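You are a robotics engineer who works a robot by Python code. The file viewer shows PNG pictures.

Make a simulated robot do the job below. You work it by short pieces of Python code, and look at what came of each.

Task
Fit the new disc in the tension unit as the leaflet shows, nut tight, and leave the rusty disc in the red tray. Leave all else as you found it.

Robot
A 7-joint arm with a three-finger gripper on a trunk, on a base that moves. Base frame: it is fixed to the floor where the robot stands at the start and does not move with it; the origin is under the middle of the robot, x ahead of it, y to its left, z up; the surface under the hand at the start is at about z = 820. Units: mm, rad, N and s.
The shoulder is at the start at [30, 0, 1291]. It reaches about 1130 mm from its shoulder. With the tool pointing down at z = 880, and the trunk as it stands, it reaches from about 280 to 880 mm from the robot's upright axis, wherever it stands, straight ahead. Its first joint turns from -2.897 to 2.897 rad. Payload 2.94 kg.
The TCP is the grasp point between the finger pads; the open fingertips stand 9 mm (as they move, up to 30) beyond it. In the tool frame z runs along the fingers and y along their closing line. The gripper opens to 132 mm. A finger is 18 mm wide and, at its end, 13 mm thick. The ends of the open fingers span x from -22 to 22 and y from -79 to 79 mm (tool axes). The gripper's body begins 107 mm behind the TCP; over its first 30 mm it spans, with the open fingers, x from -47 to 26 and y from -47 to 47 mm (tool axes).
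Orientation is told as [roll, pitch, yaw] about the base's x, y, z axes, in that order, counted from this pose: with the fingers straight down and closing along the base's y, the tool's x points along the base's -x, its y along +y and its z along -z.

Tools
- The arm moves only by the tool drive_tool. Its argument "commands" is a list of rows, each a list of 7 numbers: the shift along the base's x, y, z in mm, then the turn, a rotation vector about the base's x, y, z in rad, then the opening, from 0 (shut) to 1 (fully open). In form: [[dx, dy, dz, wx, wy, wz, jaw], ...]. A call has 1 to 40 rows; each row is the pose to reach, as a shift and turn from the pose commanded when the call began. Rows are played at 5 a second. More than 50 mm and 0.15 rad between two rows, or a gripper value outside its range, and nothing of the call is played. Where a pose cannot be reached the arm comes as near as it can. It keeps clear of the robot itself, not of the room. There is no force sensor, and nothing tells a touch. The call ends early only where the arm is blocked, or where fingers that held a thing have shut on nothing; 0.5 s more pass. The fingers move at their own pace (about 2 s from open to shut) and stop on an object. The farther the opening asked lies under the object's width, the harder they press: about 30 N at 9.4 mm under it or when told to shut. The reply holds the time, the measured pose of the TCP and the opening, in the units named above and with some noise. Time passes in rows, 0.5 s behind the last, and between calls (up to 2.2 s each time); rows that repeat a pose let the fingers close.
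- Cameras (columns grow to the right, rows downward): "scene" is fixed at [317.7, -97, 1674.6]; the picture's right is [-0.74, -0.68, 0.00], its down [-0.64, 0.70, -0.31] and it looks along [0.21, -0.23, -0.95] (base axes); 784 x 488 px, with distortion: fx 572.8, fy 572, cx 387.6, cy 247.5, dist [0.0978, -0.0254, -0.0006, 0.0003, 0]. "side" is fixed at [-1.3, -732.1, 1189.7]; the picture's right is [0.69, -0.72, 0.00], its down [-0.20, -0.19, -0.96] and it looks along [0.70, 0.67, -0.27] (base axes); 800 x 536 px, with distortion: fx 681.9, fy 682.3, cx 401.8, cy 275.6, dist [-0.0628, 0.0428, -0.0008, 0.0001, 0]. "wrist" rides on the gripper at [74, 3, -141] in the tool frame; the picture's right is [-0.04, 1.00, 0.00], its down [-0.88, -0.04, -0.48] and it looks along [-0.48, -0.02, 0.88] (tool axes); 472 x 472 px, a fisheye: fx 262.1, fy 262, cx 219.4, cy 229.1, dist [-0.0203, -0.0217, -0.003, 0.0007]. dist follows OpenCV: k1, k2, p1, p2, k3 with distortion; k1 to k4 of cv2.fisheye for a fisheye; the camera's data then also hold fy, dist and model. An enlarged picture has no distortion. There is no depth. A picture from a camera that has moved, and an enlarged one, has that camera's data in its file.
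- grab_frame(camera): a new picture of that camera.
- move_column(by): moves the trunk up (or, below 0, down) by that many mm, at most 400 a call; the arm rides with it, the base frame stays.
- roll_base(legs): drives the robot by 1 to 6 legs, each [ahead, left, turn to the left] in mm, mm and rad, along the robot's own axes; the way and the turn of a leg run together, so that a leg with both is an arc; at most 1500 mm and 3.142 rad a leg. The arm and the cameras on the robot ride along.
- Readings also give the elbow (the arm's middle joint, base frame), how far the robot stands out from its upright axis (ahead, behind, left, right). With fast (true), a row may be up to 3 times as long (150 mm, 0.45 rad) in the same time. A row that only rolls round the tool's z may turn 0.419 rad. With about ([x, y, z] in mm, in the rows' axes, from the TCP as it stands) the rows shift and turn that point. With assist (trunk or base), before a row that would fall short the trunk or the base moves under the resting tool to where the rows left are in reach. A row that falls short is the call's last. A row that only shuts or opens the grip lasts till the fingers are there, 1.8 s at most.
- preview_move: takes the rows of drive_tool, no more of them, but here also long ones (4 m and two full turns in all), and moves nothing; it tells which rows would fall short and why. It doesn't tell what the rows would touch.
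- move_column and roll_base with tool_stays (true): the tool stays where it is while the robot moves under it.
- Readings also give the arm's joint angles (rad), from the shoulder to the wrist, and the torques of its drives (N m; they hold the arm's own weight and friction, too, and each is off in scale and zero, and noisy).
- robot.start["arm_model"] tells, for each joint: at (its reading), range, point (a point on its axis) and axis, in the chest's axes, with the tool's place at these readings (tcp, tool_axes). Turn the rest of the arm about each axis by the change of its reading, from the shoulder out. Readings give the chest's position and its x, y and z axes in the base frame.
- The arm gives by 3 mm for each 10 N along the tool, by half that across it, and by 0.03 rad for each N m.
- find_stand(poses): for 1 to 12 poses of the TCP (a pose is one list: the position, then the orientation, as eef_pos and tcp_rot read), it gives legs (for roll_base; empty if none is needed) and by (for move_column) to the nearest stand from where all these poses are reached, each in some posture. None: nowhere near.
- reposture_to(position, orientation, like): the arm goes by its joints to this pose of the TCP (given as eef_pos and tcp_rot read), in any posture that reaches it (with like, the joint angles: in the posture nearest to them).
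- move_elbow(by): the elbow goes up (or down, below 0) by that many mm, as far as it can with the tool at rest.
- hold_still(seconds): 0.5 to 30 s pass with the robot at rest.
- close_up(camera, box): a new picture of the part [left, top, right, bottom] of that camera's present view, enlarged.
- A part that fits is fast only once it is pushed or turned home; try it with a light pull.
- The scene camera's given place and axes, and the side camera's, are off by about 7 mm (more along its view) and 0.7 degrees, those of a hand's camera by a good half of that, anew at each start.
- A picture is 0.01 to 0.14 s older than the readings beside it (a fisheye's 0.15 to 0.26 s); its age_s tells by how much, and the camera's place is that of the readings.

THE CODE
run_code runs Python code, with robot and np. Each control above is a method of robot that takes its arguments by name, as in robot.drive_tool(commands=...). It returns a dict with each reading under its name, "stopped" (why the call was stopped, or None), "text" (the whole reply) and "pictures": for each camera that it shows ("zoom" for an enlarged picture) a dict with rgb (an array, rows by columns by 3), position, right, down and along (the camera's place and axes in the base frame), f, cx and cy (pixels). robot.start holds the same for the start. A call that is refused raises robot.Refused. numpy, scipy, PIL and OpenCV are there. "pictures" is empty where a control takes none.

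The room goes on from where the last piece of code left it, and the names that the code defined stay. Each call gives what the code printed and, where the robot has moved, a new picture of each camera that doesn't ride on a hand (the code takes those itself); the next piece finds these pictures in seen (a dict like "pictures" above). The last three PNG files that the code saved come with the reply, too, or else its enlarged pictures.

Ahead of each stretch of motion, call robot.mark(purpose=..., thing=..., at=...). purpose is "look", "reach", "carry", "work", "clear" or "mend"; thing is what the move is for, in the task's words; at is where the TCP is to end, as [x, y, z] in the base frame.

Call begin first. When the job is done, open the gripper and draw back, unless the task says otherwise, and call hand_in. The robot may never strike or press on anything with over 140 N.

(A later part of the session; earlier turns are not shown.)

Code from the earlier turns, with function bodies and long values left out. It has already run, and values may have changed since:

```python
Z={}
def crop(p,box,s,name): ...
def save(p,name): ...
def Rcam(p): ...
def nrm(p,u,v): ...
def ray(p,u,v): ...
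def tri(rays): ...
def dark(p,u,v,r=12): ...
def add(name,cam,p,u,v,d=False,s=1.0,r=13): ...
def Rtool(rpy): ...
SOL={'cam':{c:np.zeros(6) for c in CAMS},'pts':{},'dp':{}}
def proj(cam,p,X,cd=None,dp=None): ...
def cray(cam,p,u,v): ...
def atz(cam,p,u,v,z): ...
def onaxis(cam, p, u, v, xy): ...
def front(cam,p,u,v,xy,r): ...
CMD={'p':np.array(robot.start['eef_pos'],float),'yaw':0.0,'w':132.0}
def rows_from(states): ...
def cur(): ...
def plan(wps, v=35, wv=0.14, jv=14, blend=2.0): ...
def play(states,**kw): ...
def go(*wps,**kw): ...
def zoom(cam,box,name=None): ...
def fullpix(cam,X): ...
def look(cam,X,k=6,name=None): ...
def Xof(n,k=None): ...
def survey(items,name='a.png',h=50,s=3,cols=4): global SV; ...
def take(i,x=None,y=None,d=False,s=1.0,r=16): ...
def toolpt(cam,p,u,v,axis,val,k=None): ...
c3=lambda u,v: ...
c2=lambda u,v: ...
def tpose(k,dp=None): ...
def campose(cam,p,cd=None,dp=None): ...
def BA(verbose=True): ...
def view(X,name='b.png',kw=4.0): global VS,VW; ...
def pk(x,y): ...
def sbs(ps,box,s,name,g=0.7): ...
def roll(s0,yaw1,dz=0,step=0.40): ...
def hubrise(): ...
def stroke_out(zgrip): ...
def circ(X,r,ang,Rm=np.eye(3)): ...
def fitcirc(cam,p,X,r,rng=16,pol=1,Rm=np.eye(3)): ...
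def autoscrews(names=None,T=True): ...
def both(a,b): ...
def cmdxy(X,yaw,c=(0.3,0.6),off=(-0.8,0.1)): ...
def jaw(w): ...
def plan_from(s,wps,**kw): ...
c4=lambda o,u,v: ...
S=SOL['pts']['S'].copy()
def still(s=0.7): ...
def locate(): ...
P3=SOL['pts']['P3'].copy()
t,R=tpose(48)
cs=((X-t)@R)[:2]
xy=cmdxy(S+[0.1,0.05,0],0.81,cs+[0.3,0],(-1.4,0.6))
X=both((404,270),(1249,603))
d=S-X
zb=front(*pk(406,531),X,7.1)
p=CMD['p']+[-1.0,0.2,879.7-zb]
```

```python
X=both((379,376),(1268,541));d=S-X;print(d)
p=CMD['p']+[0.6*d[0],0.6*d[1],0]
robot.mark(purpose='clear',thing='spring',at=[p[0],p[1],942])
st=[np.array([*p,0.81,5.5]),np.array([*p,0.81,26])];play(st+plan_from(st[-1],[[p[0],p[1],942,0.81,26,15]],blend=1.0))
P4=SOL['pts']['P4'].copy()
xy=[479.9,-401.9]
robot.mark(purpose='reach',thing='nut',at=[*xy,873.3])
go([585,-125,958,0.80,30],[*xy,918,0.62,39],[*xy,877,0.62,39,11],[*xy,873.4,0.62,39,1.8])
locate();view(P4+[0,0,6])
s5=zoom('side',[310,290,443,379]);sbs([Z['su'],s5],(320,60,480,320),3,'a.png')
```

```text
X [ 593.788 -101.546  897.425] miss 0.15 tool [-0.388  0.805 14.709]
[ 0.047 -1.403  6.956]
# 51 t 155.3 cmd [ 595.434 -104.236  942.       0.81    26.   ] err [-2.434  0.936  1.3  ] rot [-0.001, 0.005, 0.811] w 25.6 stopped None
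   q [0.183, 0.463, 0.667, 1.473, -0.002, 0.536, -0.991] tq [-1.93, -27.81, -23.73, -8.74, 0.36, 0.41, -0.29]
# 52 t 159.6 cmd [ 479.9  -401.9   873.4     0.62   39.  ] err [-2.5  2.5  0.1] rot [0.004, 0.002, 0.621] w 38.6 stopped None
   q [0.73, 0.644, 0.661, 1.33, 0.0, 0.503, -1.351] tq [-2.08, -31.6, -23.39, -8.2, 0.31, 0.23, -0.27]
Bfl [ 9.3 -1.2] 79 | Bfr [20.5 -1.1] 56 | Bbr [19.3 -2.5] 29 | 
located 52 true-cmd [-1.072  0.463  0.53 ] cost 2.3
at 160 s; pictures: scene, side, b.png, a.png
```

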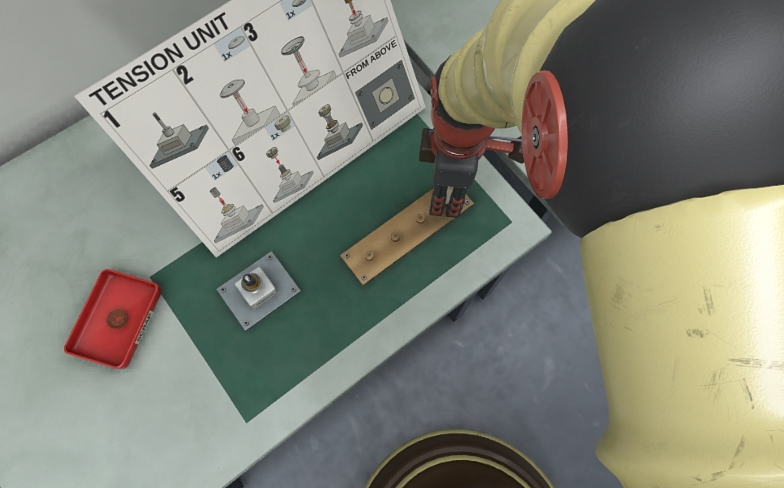

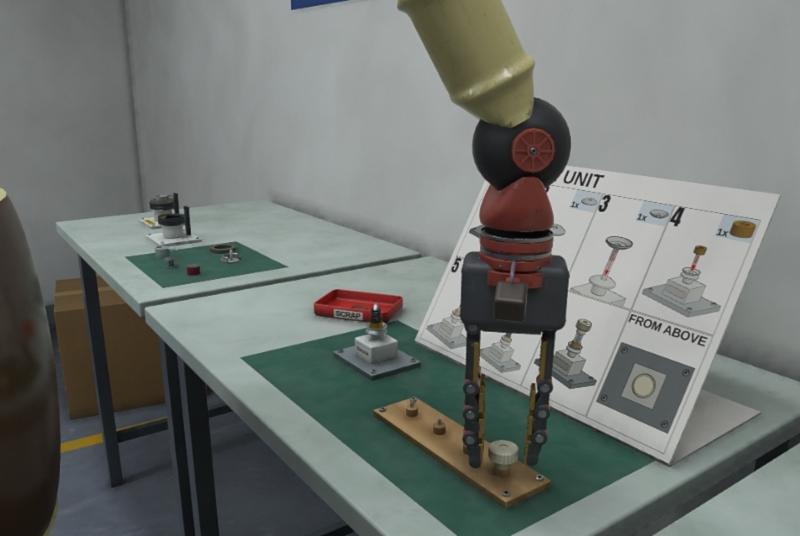

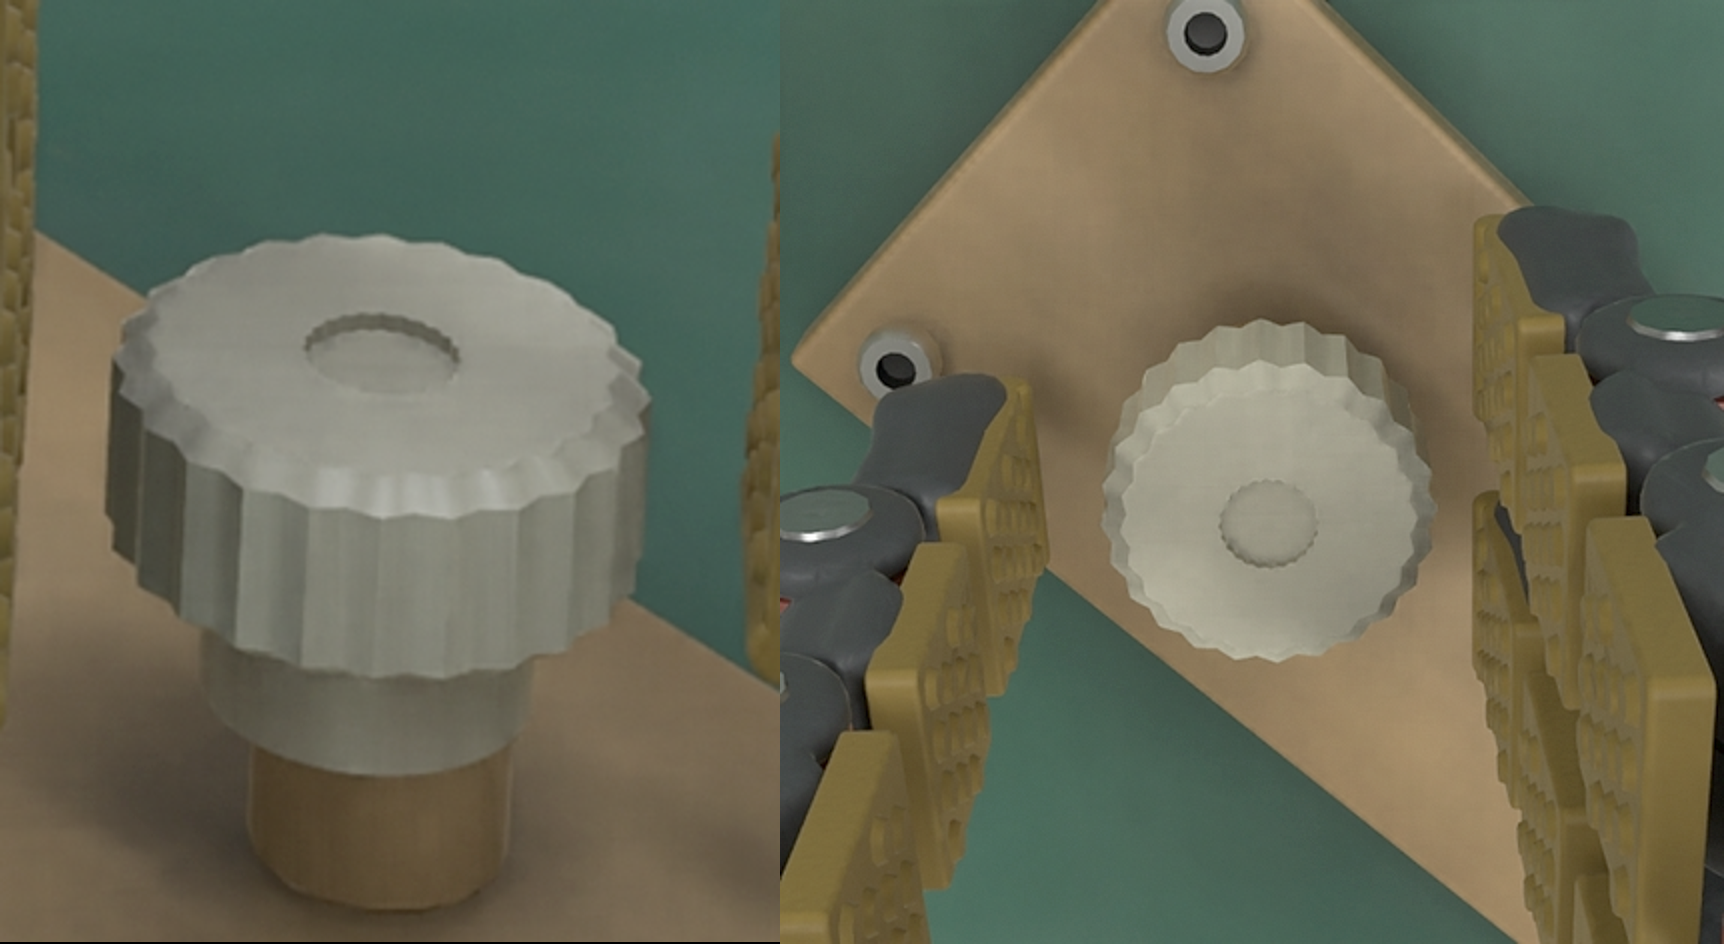

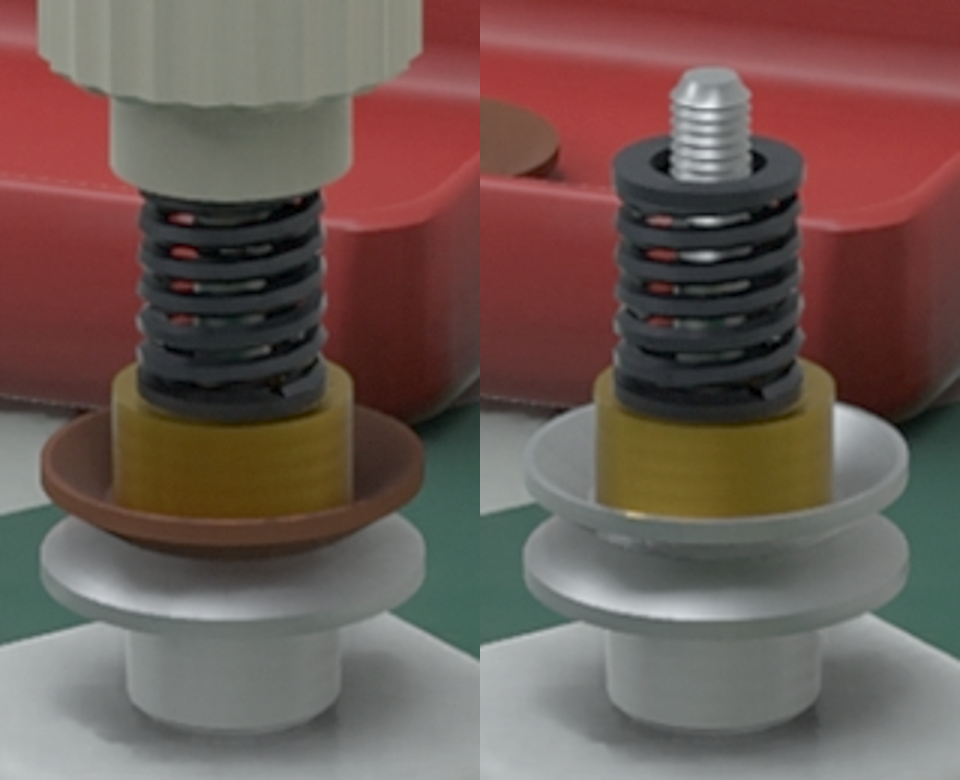

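```python
X=both((382,353),(1268,523))
play(jaw(17))
locate();view(P4+[0,0,6])
```

```text
X [ 478.158 -400.341  858.466] miss 0.01 tool [-0.122  1.23  15.467]
# 53 t 160.8 cmd [ 479.9  -401.9   873.4     0.62   17.  ] err [-2.6  2.9  0.3] rot [0.004, 0.002, 0.621] w 27.0 stopped None
   q [0.73, 0.644, 0.661, 1.33, 0.0, 0.504, -1.351] tq [-1.76, -31.04, -23.45, -8.16, 0.41, 0.32, -0.31]
Ufr [ 5.1 -3.1] 88 | Bfl [ 7.2 -4.7] 76 | Bfr [14.5 -8.4] 56 | Bbr [13.5 -8.4] 53 | 
located 53 true-cmd [-0.835  1.914  0.91 ] cost 1.2
at 161 s; pictures: scene, side, b.png
```

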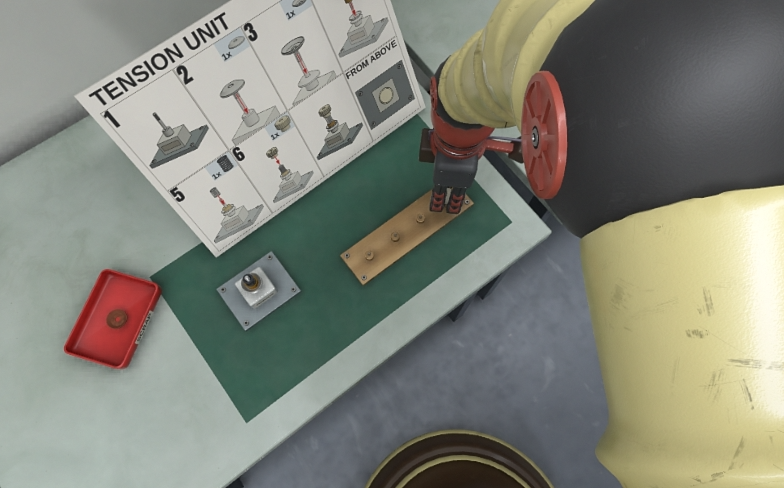

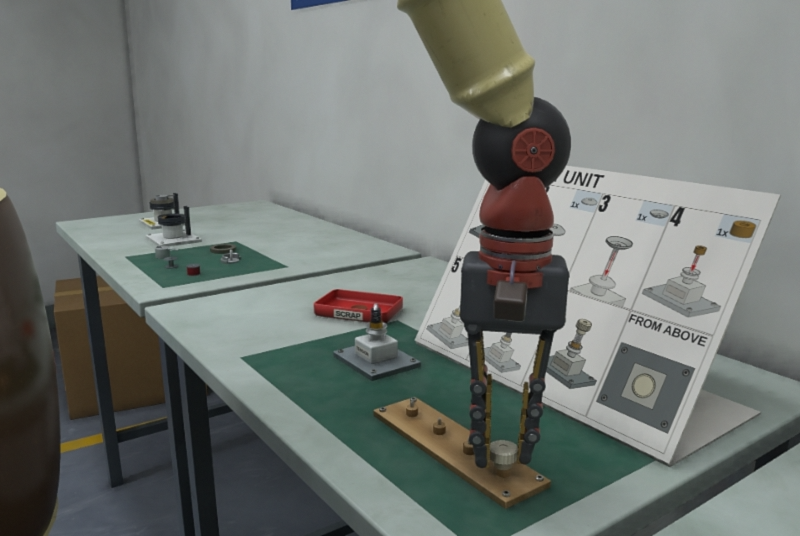

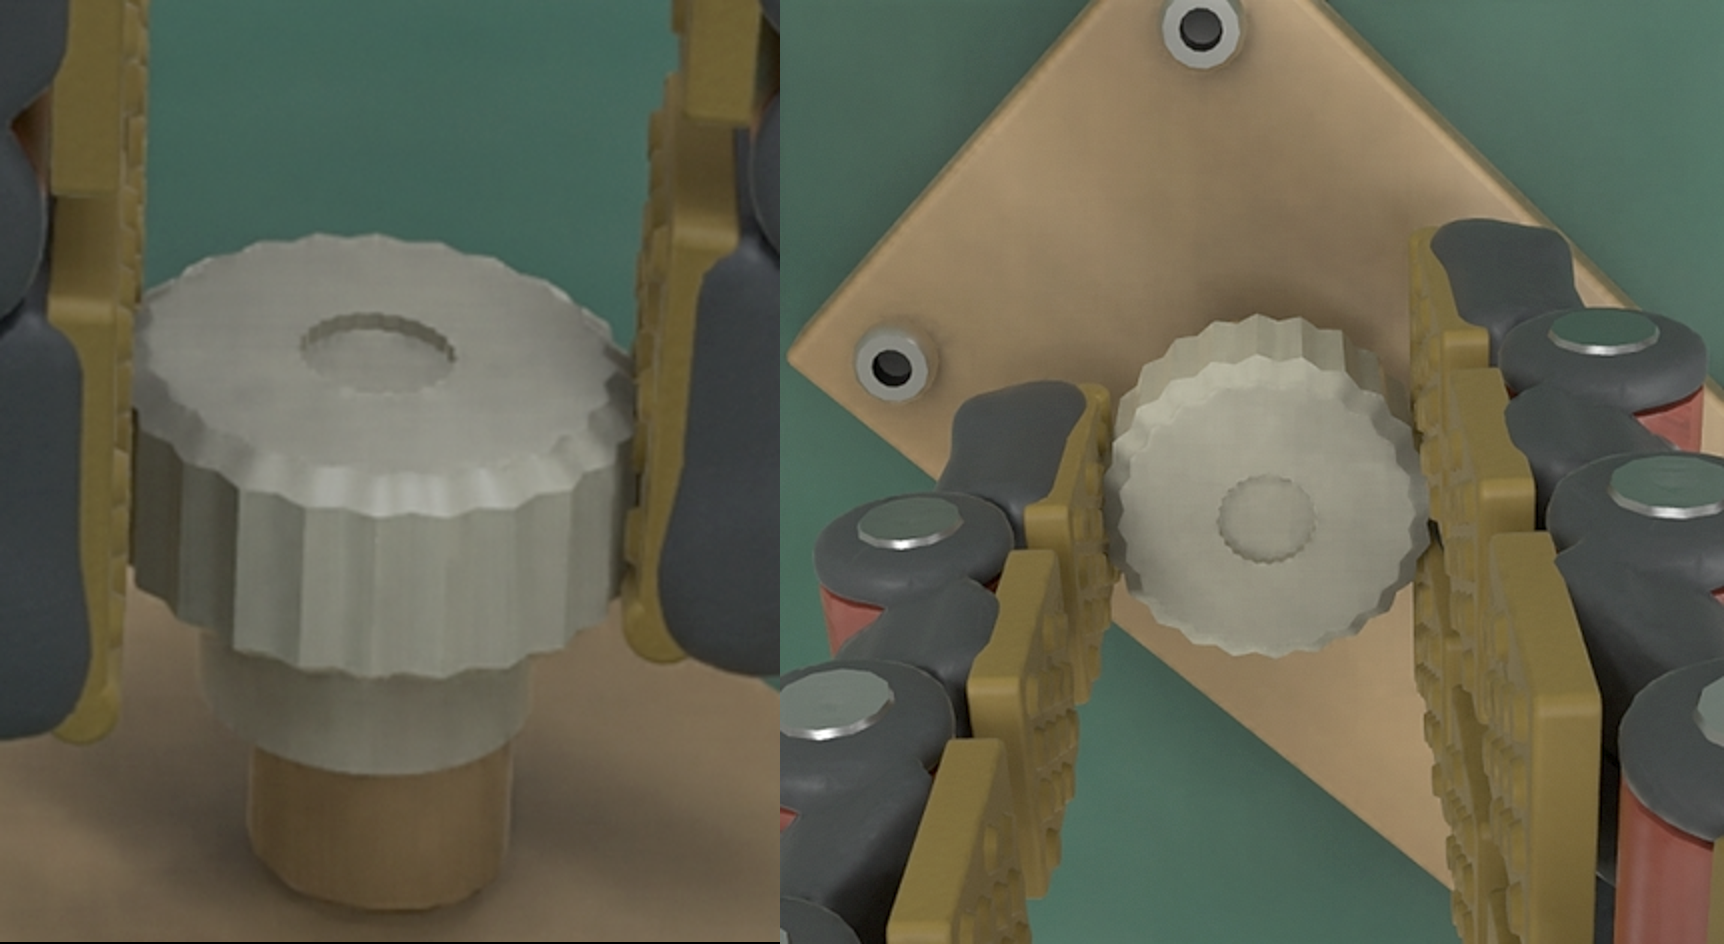

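```python
X=both((378,353),(1266,519));t,R=tpose(53);cn=((X-t)@R)
p=CMD['p'].copy();xy=cmdxy(S+[0.05,0.05,0],2.72,cn[:2],(-1.1,0.6));print(xy)
robot.mark(purpose='carry',thing='nut',at=[*xy,936])
go([p[0]+0.2,p[1]-0.6,876,0.62,17,3],[p[0]+0.2,p[1]-0.6,884,0.62,17,5],[p[0],p[1],905,0.7,17,18],[560,-190,958,2.2,17,32],[*xy,958,2.72,17,22],[*xy,944,2.72,17,6],[*xy,941.2,2.72,17,0.9],blend=3)
locate();view(S+[0,0,2],kw=4)
```

```text
X [ 478.059 -400.138  858.425] miss 0.01 tool [ 0.871  0.4   15.889]
[594.3539390289544, -102.77767333117905]
# 54 t 167.1 cmd [ 594.354 -102.778  941.2      2.72    17.   ] err [0.046 1.278 0.5  ] rot [0.002, 0.002, 2.719] w 27.0 stopped None
   q [0.178, 0.461, 0.67, 1.475, -0.002, 0.531, -2.897] tq [-1.35, -27.98, -23.93, -9.05, 0.31, 0.24, -0.25]
Ubr [ 1.7 -8.9] 127 | Ubl [ 3.2 -8.7] 125 | Bfl [ 0.4 -7.9] 58 | Bbl [ 0.5 -7.3] 86 | 
located 54 true-cmd [-0.862  2.242  1.927] cost 1.0
at 167 s; pictures: scene, side, b.png
```

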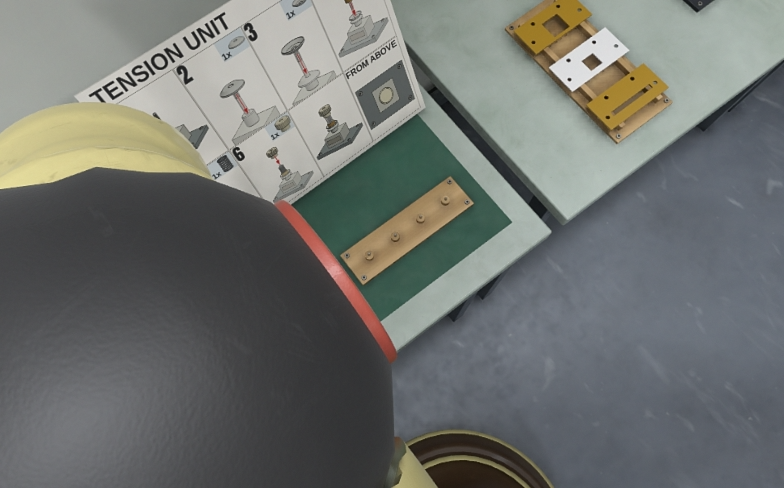

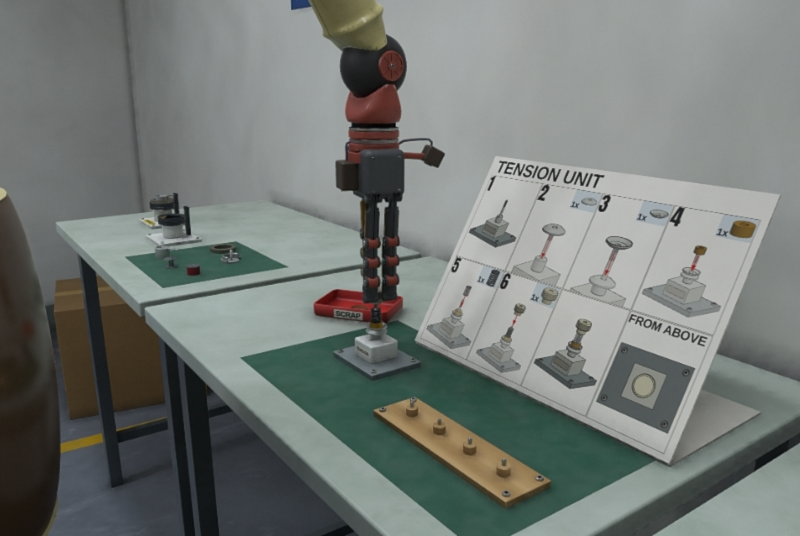

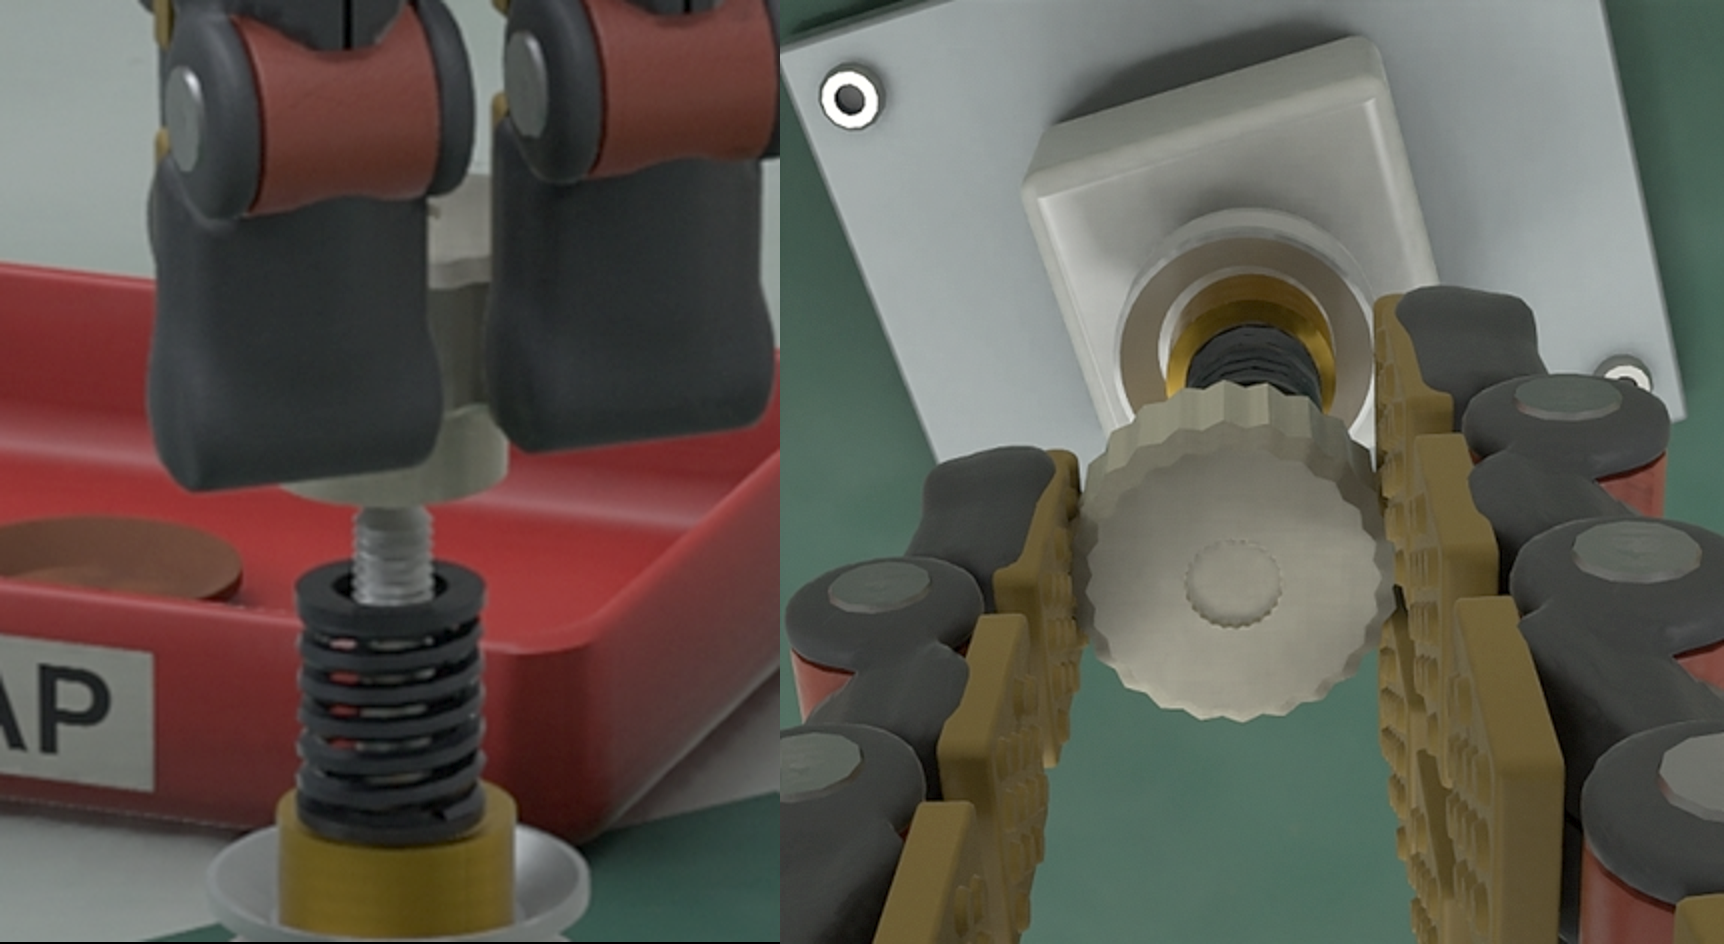

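```python
t,R=tpose(54);c=toolpt(*pk(1233.5,584),2,15.9);print(c,'corr',S-(t+R@c),'bottom',front(*pk(388,506),S,9),onaxis(*pk(509,465),S))
UX,UY=594.25,-103.6
go([UX,UY,940.2,2.72,17,0.7],[UX,UY,935.6,2.72,17,1.2])
locate();view(S+[0,0,2],kw=4)
s5=zoom('side',[310,290,443,379]);sbs([Z['su'],s5],(320,0,480,200),4,'a.png')
```

```text
[ 0.875  0.432 15.9  ] corr [ -0.287  -1.62  -22.849] bottom 906.8297014141333 (np.float64(8.77616308745495), np.float64(906.9930815524697))
# 55 t 168.8 cmd [ 594.25 -103.6   935.6     2.72   17.  ] err [-0.85  2.2   2.7 ] rot [0.004, 0.002, 2.719] w 27.0 stopped None
   q [0.182, 0.471, 0.672, 1.468, -0.003, 0.524, -2.896] tq [-0.93, -26.26, -22.59, -8.48, 0.08, 0.09, -0.3]
Ubr [-2.9  4.6] 128 | Ubl [-2.4  5.2] 127 | Bfl [-0.9  3.3] 67 | Bbl [-1.2  3. ] 85 | 
located 55 true-cmd [-0.457  1.417  2.23 ] cost 0.7
at 169 s; pictures: scene, side, b.png, a.png
```

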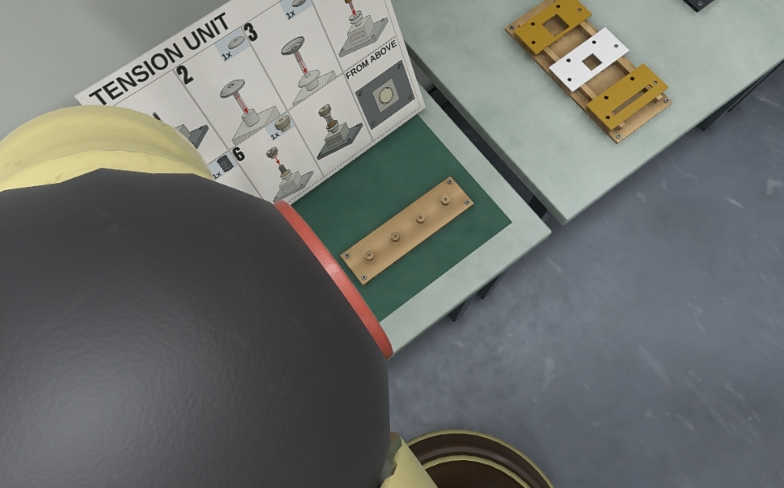

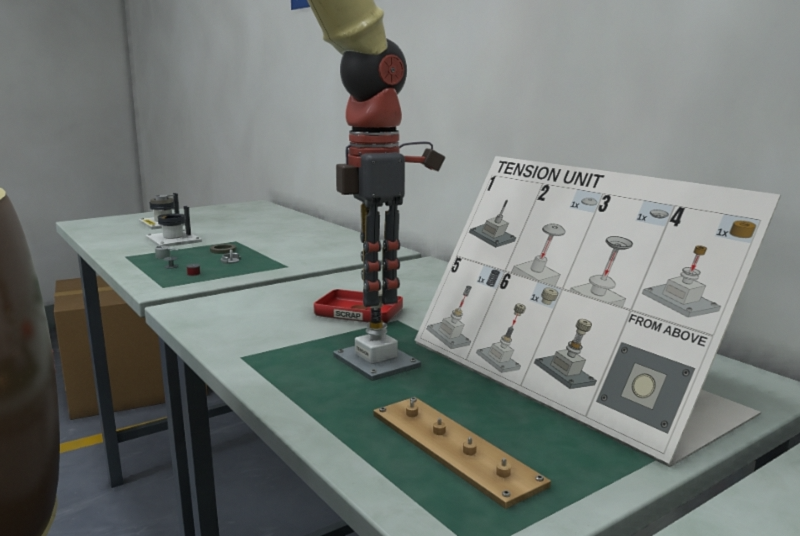

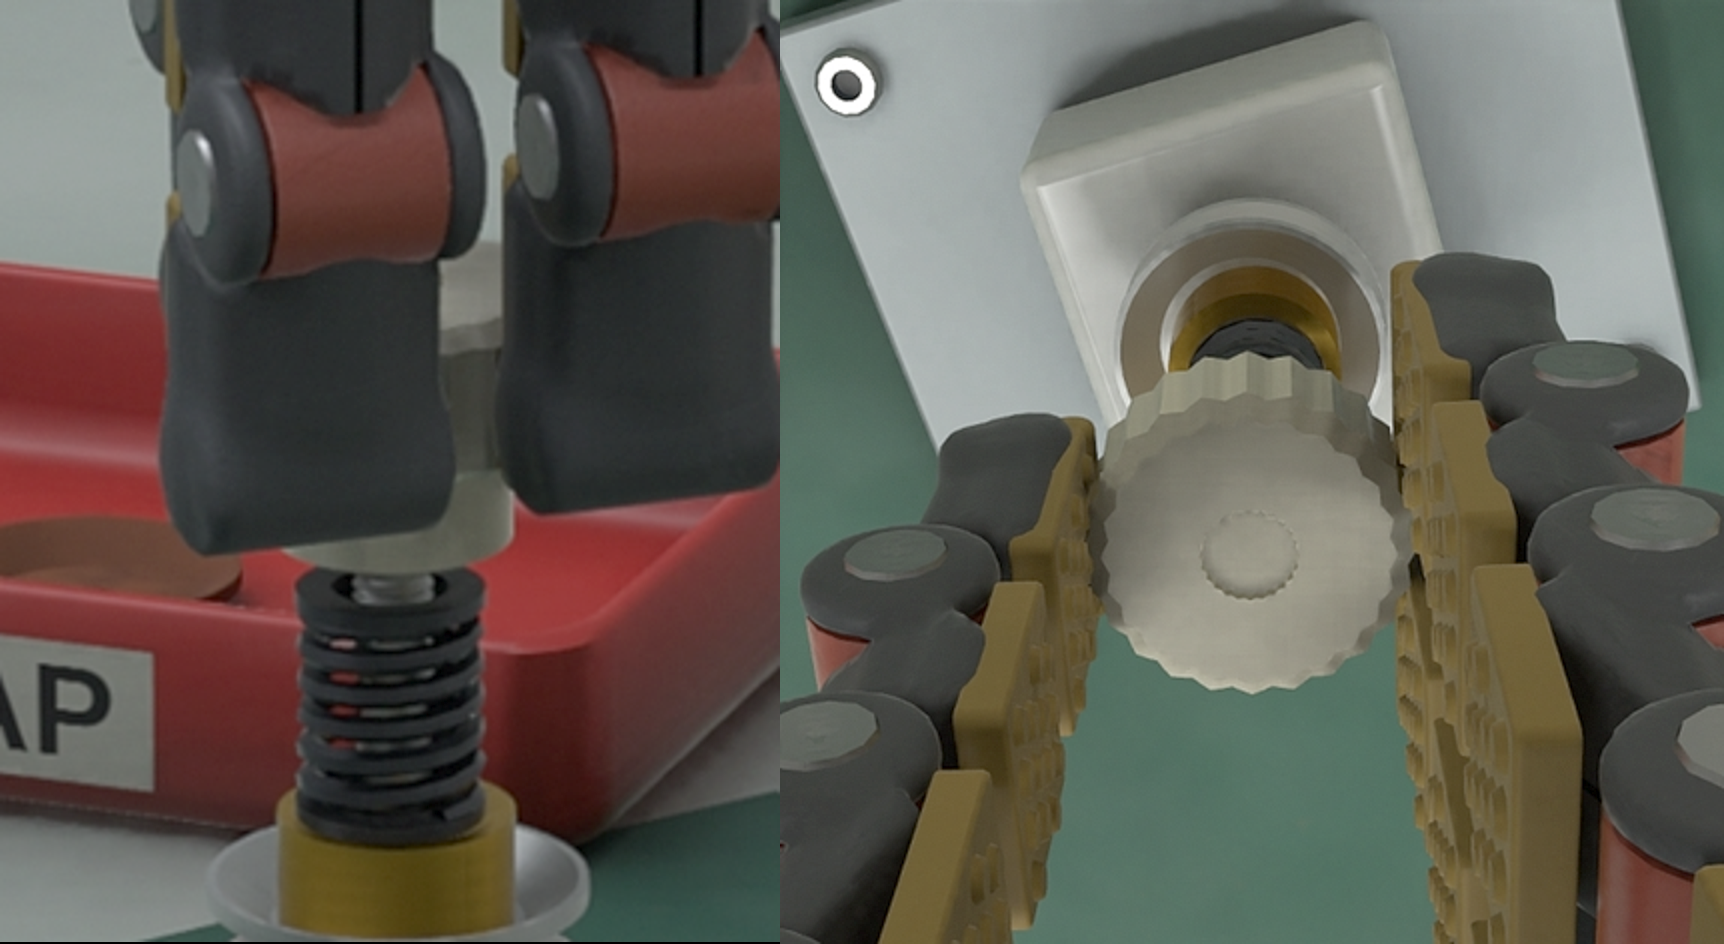

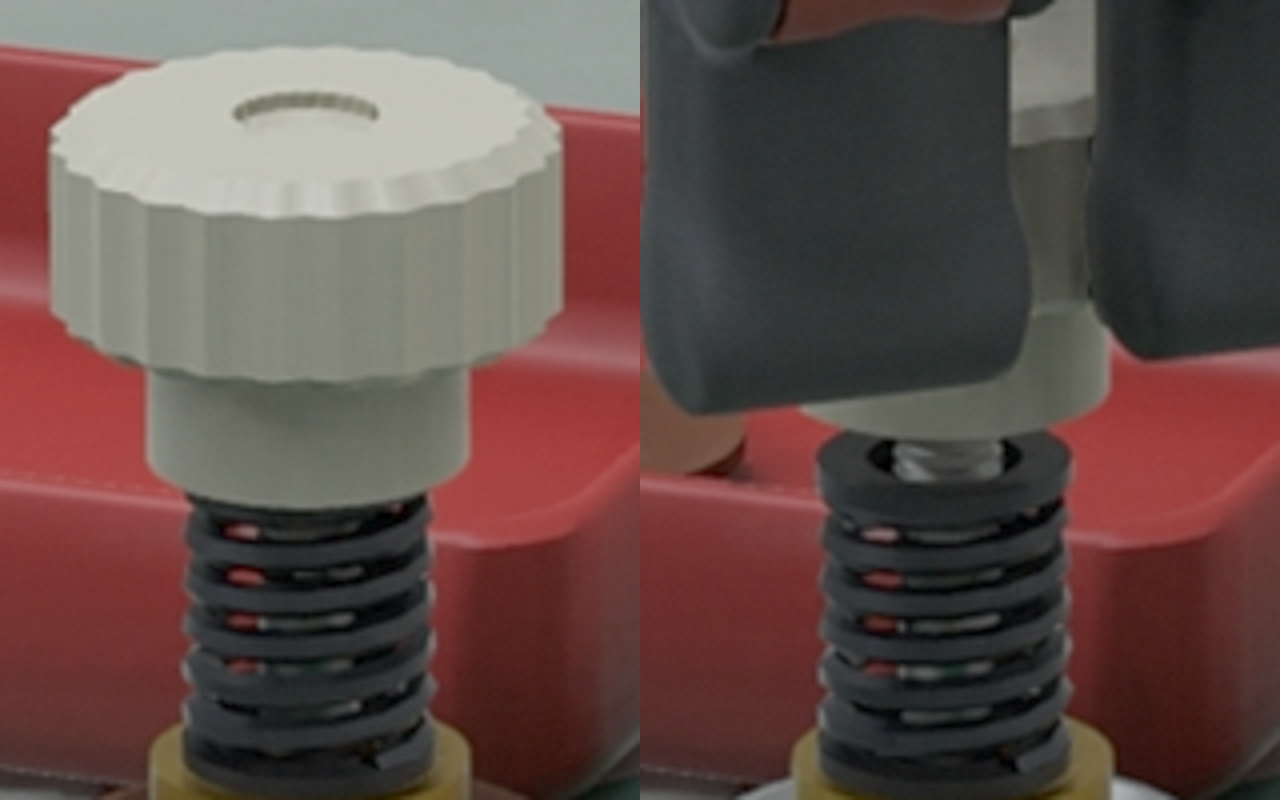

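```python
robot.mark(purpose='work',thing='nut',at=[UX,UY,932.2])
play(roll(cur(),-3.05,dz=-0.92,step=0.25))
s5=zoom('side',[310,290,443,379]);sbs([Z['su'],s5],(320,0,480,200),4,'a.png')
view(S+[0,0,2],kw=4)
```

```text
# 56 t 174.2 cmd [ 594.25 -103.6   934.68   -3.05   17.  ] err [-0.55  1.2   3.02] rot [0.002, 0.001, -3.05] w 27.0 stopped None
   q [0.182, 0.469, 0.675, 1.468, 0.0, 0.52, 2.868] tq [-2.04, -25.84, -21.66, -7.52, 0.29, 0.44, -0.3]
at 174 s; pictures: scene, side, a.png, b.png
```

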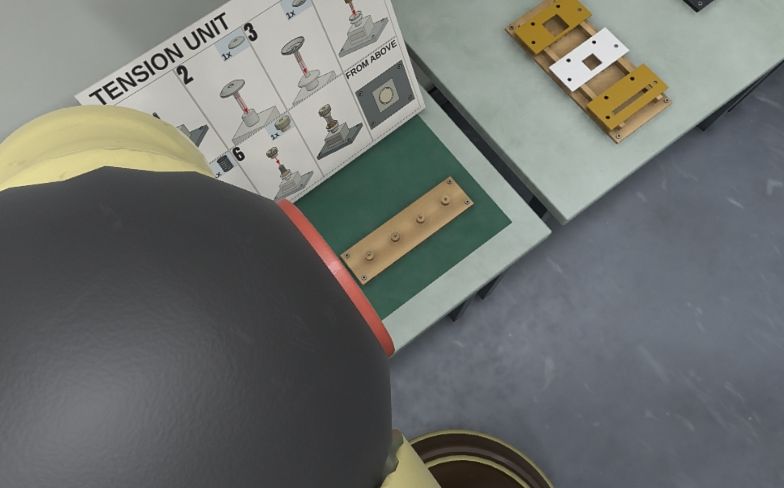

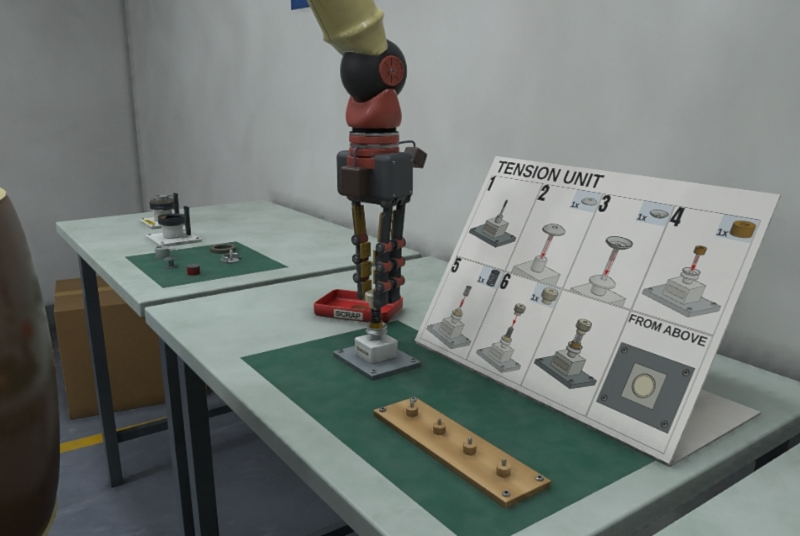

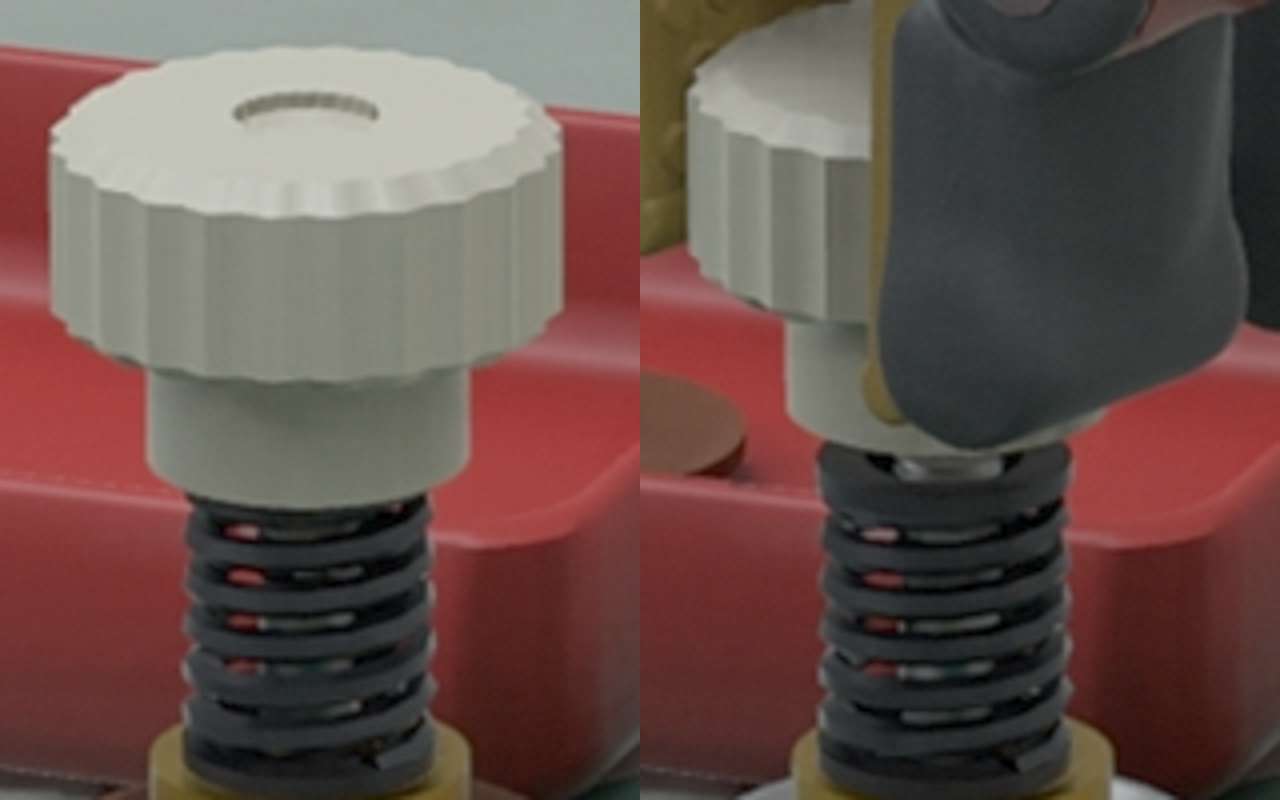

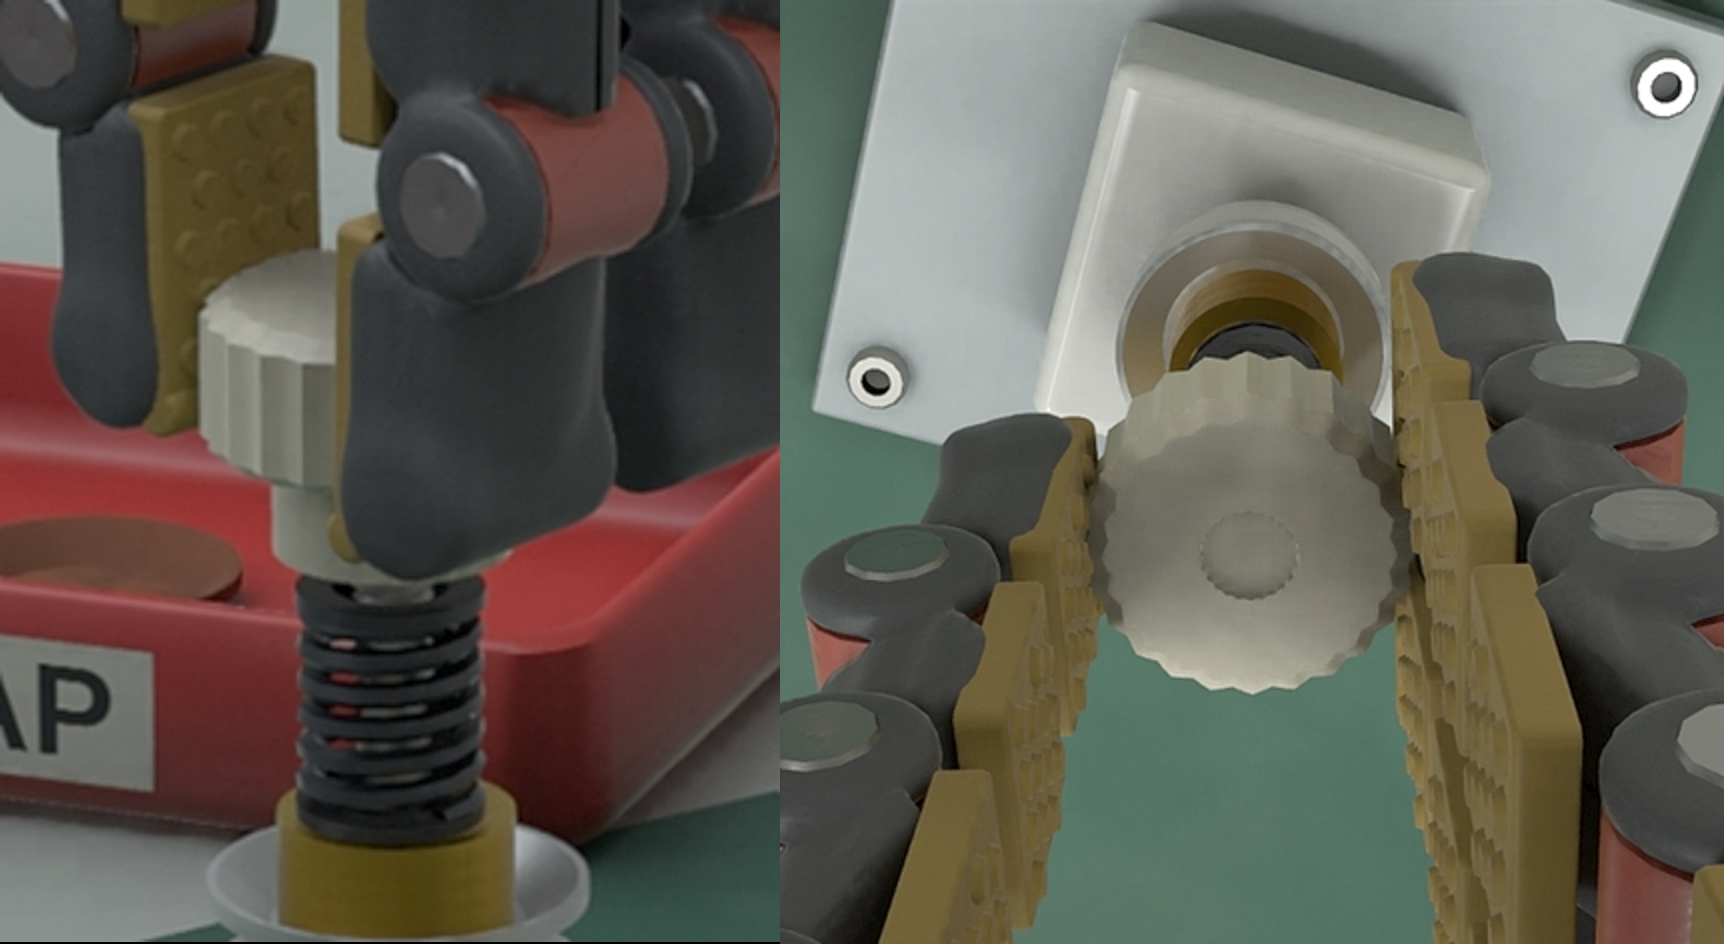

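```python
def regrip(zgrip,yaw1=2.72):
    s=cur();s[4]=38;st=[s.copy()]
    s=np.array([UX,UY,zgrip,s[3]+0.12,38]);st.append(s)
    st+=roll(s,yaw1);s=st[-1].copy();s[4]=17;st.append(s)
    return play(st)
ims=[Z['su']]
for k,z in enumerate([934.8,933.9,933.0]):
    regrip(z);r=play(roll(cur(),-3.05,dz=-1.1,step=0.32))
    ims.append(zoom('side',[310,290,443,379]))
    if abs(r['joint torques'][6]+0.32)>0.2: break
sbs(ims,(320,0,480,200),3,'a.png')
```

```text
# 57 t 179.7 cmd [ 594.25 -103.6   934.8     2.72   17.  ] err [-1.35  1.1   1.2 ] rot [-0.006, 0.001, 2.723] w 27.0 stopped None
   q [0.185, 0.471, 0.675, 1.47, 0.014, 0.52, -2.92] tq [-0.42, -28.92, -23.82, -8.76, 0.0, 0.29, -0.32]
# 58 t 184.2 cmd [ 594.25 -103.6   933.7    -3.05   17.  ] err [-1.55  2.    1.1 ] rot [0.0, -0.004, -3.044] w 27.0 stopped None
   q [0.182, 0.475, 0.677, 1.464, 0.0, 0.525, 2.864] tq [-1.25, -26.43, -22.33, -8.13, 0.16, 0.54, -0.33]
# 59 t 189.9 cmd [ 594.25 -103.6   933.9     2.72   17.  ] err [-1.25  0.3   0.3 ] rot [-0.007, -0.003, 2.717] w 27.0 stopped None
   q [0.185, 0.475, 0.677, 1.464, 0.014, 0.522, -2.915] tq [-0.89, -28.72, -24.64, -9.43, 0.31, 0.16, -0.4]
# 60 t 194.3 cmd [ 594.25 -103.6   932.8    -3.05   17.  ] err [-1.45  1.2   0.1 ] rot [-0.001, -0.004, -3.054] w 27.0 stopped None
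   q [0.183, 0.476, 0.675, 1.466, 0.003, 0.522, 2.868] tq [-1.79, -29.03, -23.84, -8.37, 0.34, 0.49, -0.36]
# 61 t 199.6 cmd [ 594.25 -103.6   933.      2.72   17.  ] err [-1.25  1.2   1.3 ] rot [-0.002, 0.001, 2.723] w 27.0 stopped None
   q [0.185, 0.476, 0.67, 1.471, 0.007, 0.517, -2.913] tq [-0.33, -29.02, -23.31, -7.95, 0.03, 0.5, -0.31]
# 62 t 204.0 cmd [ 594.25 -103.6   931.9    -3.05   17.  ] err [-0.55  0.9   0.8 ] rot [0.002, 0.0, -3.054] w 27.0 stopped None
   q [0.182, 0.48, 0.674, 1.464, -0.002, 0.518, 2.873] tq [-0.97, -27.31, -23.14, -8.78, 0.26, -0.03, -0.35]
at 204 s; pictures: scene, side, a.png
```

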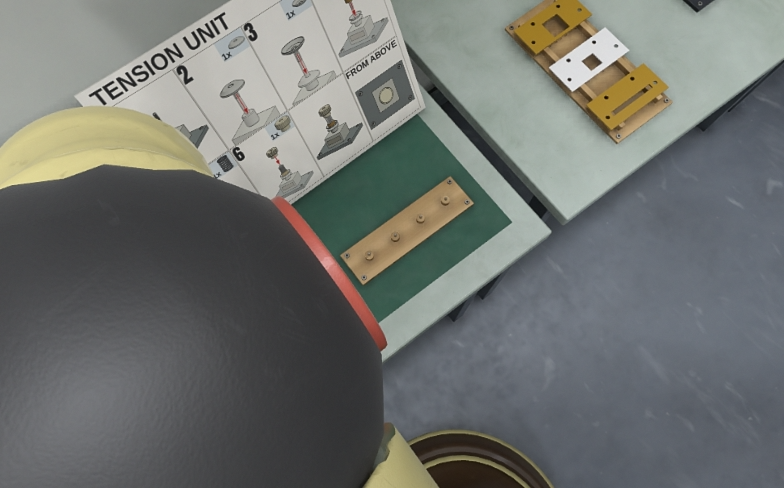

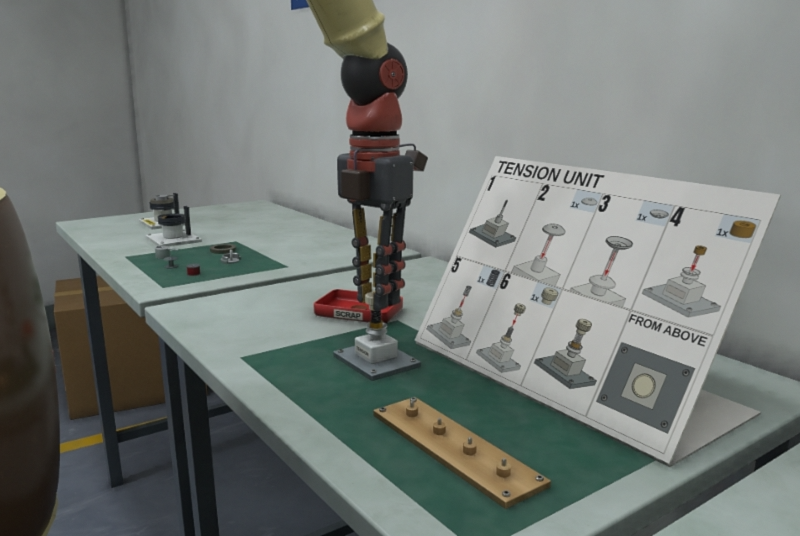

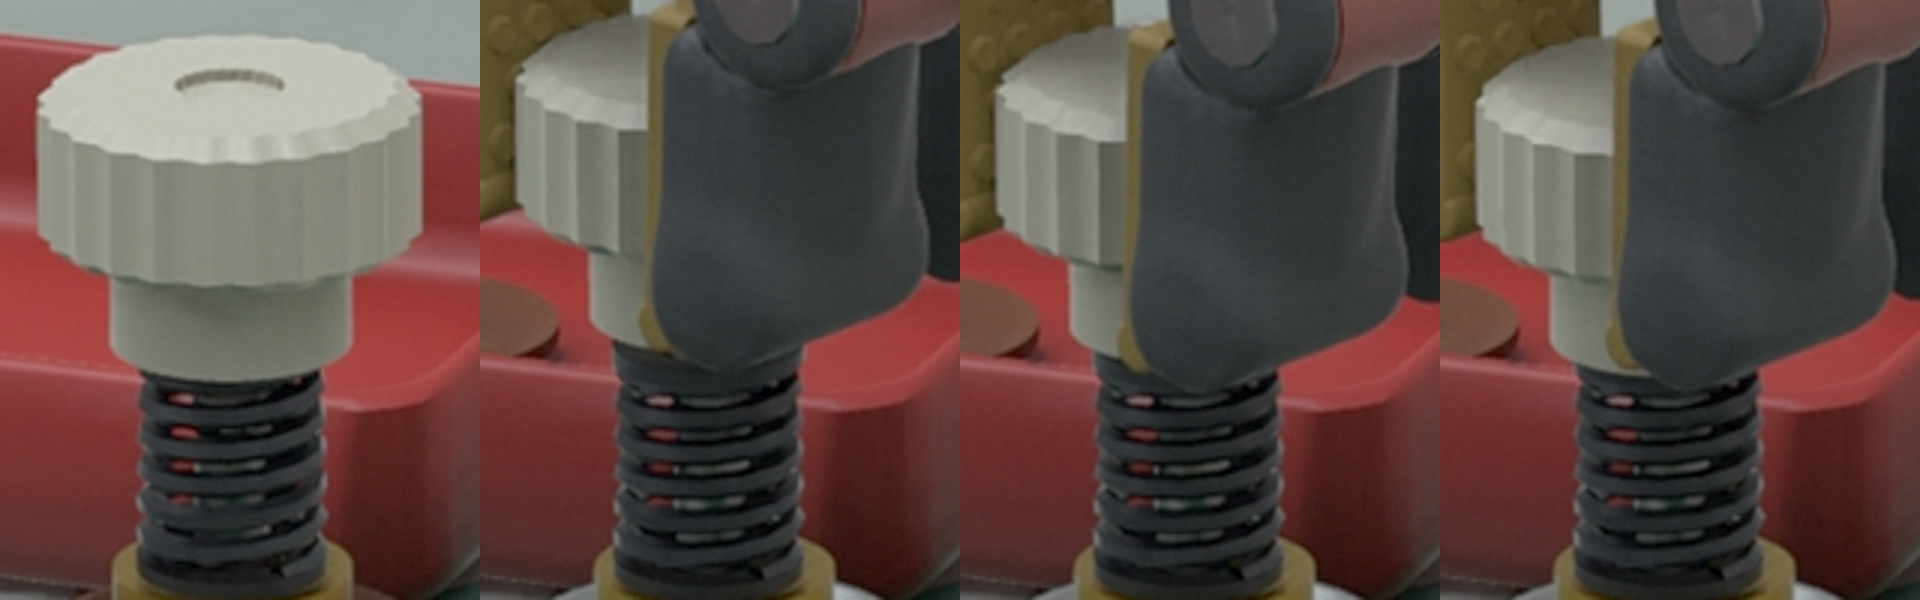

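```python
UX,UY=594.6,-103.6
regrip(932.2,0.81)
h,s5=hubrise();print(h,'rad left',h*6.283);sbs([Z['su'],s5],(320,0,480,200),4,'a.png')
W0=zoom('wrist',[175,175,265,265]);crop(W0,(0,0,472,472),2,'b.png')
```

```text
# 63 t 208.5 cmd [ 594.6  -103.6   932.2     0.81   17.  ] err [-1.6 -0.2  0.3] rot [0.001, 0.002, 0.808] w 27.0 stopped None
   q [0.183, 0.483, 0.668, 1.47, -0.005, 0.518, -0.986] tq [-1.94, -28.85, -23.22, -8.02, 0.54, 0.72, -0.33]
0.37192619439868224 rad left 2.336812279406921
at 209 s; pictures: scene, side, a.png, b.png
```

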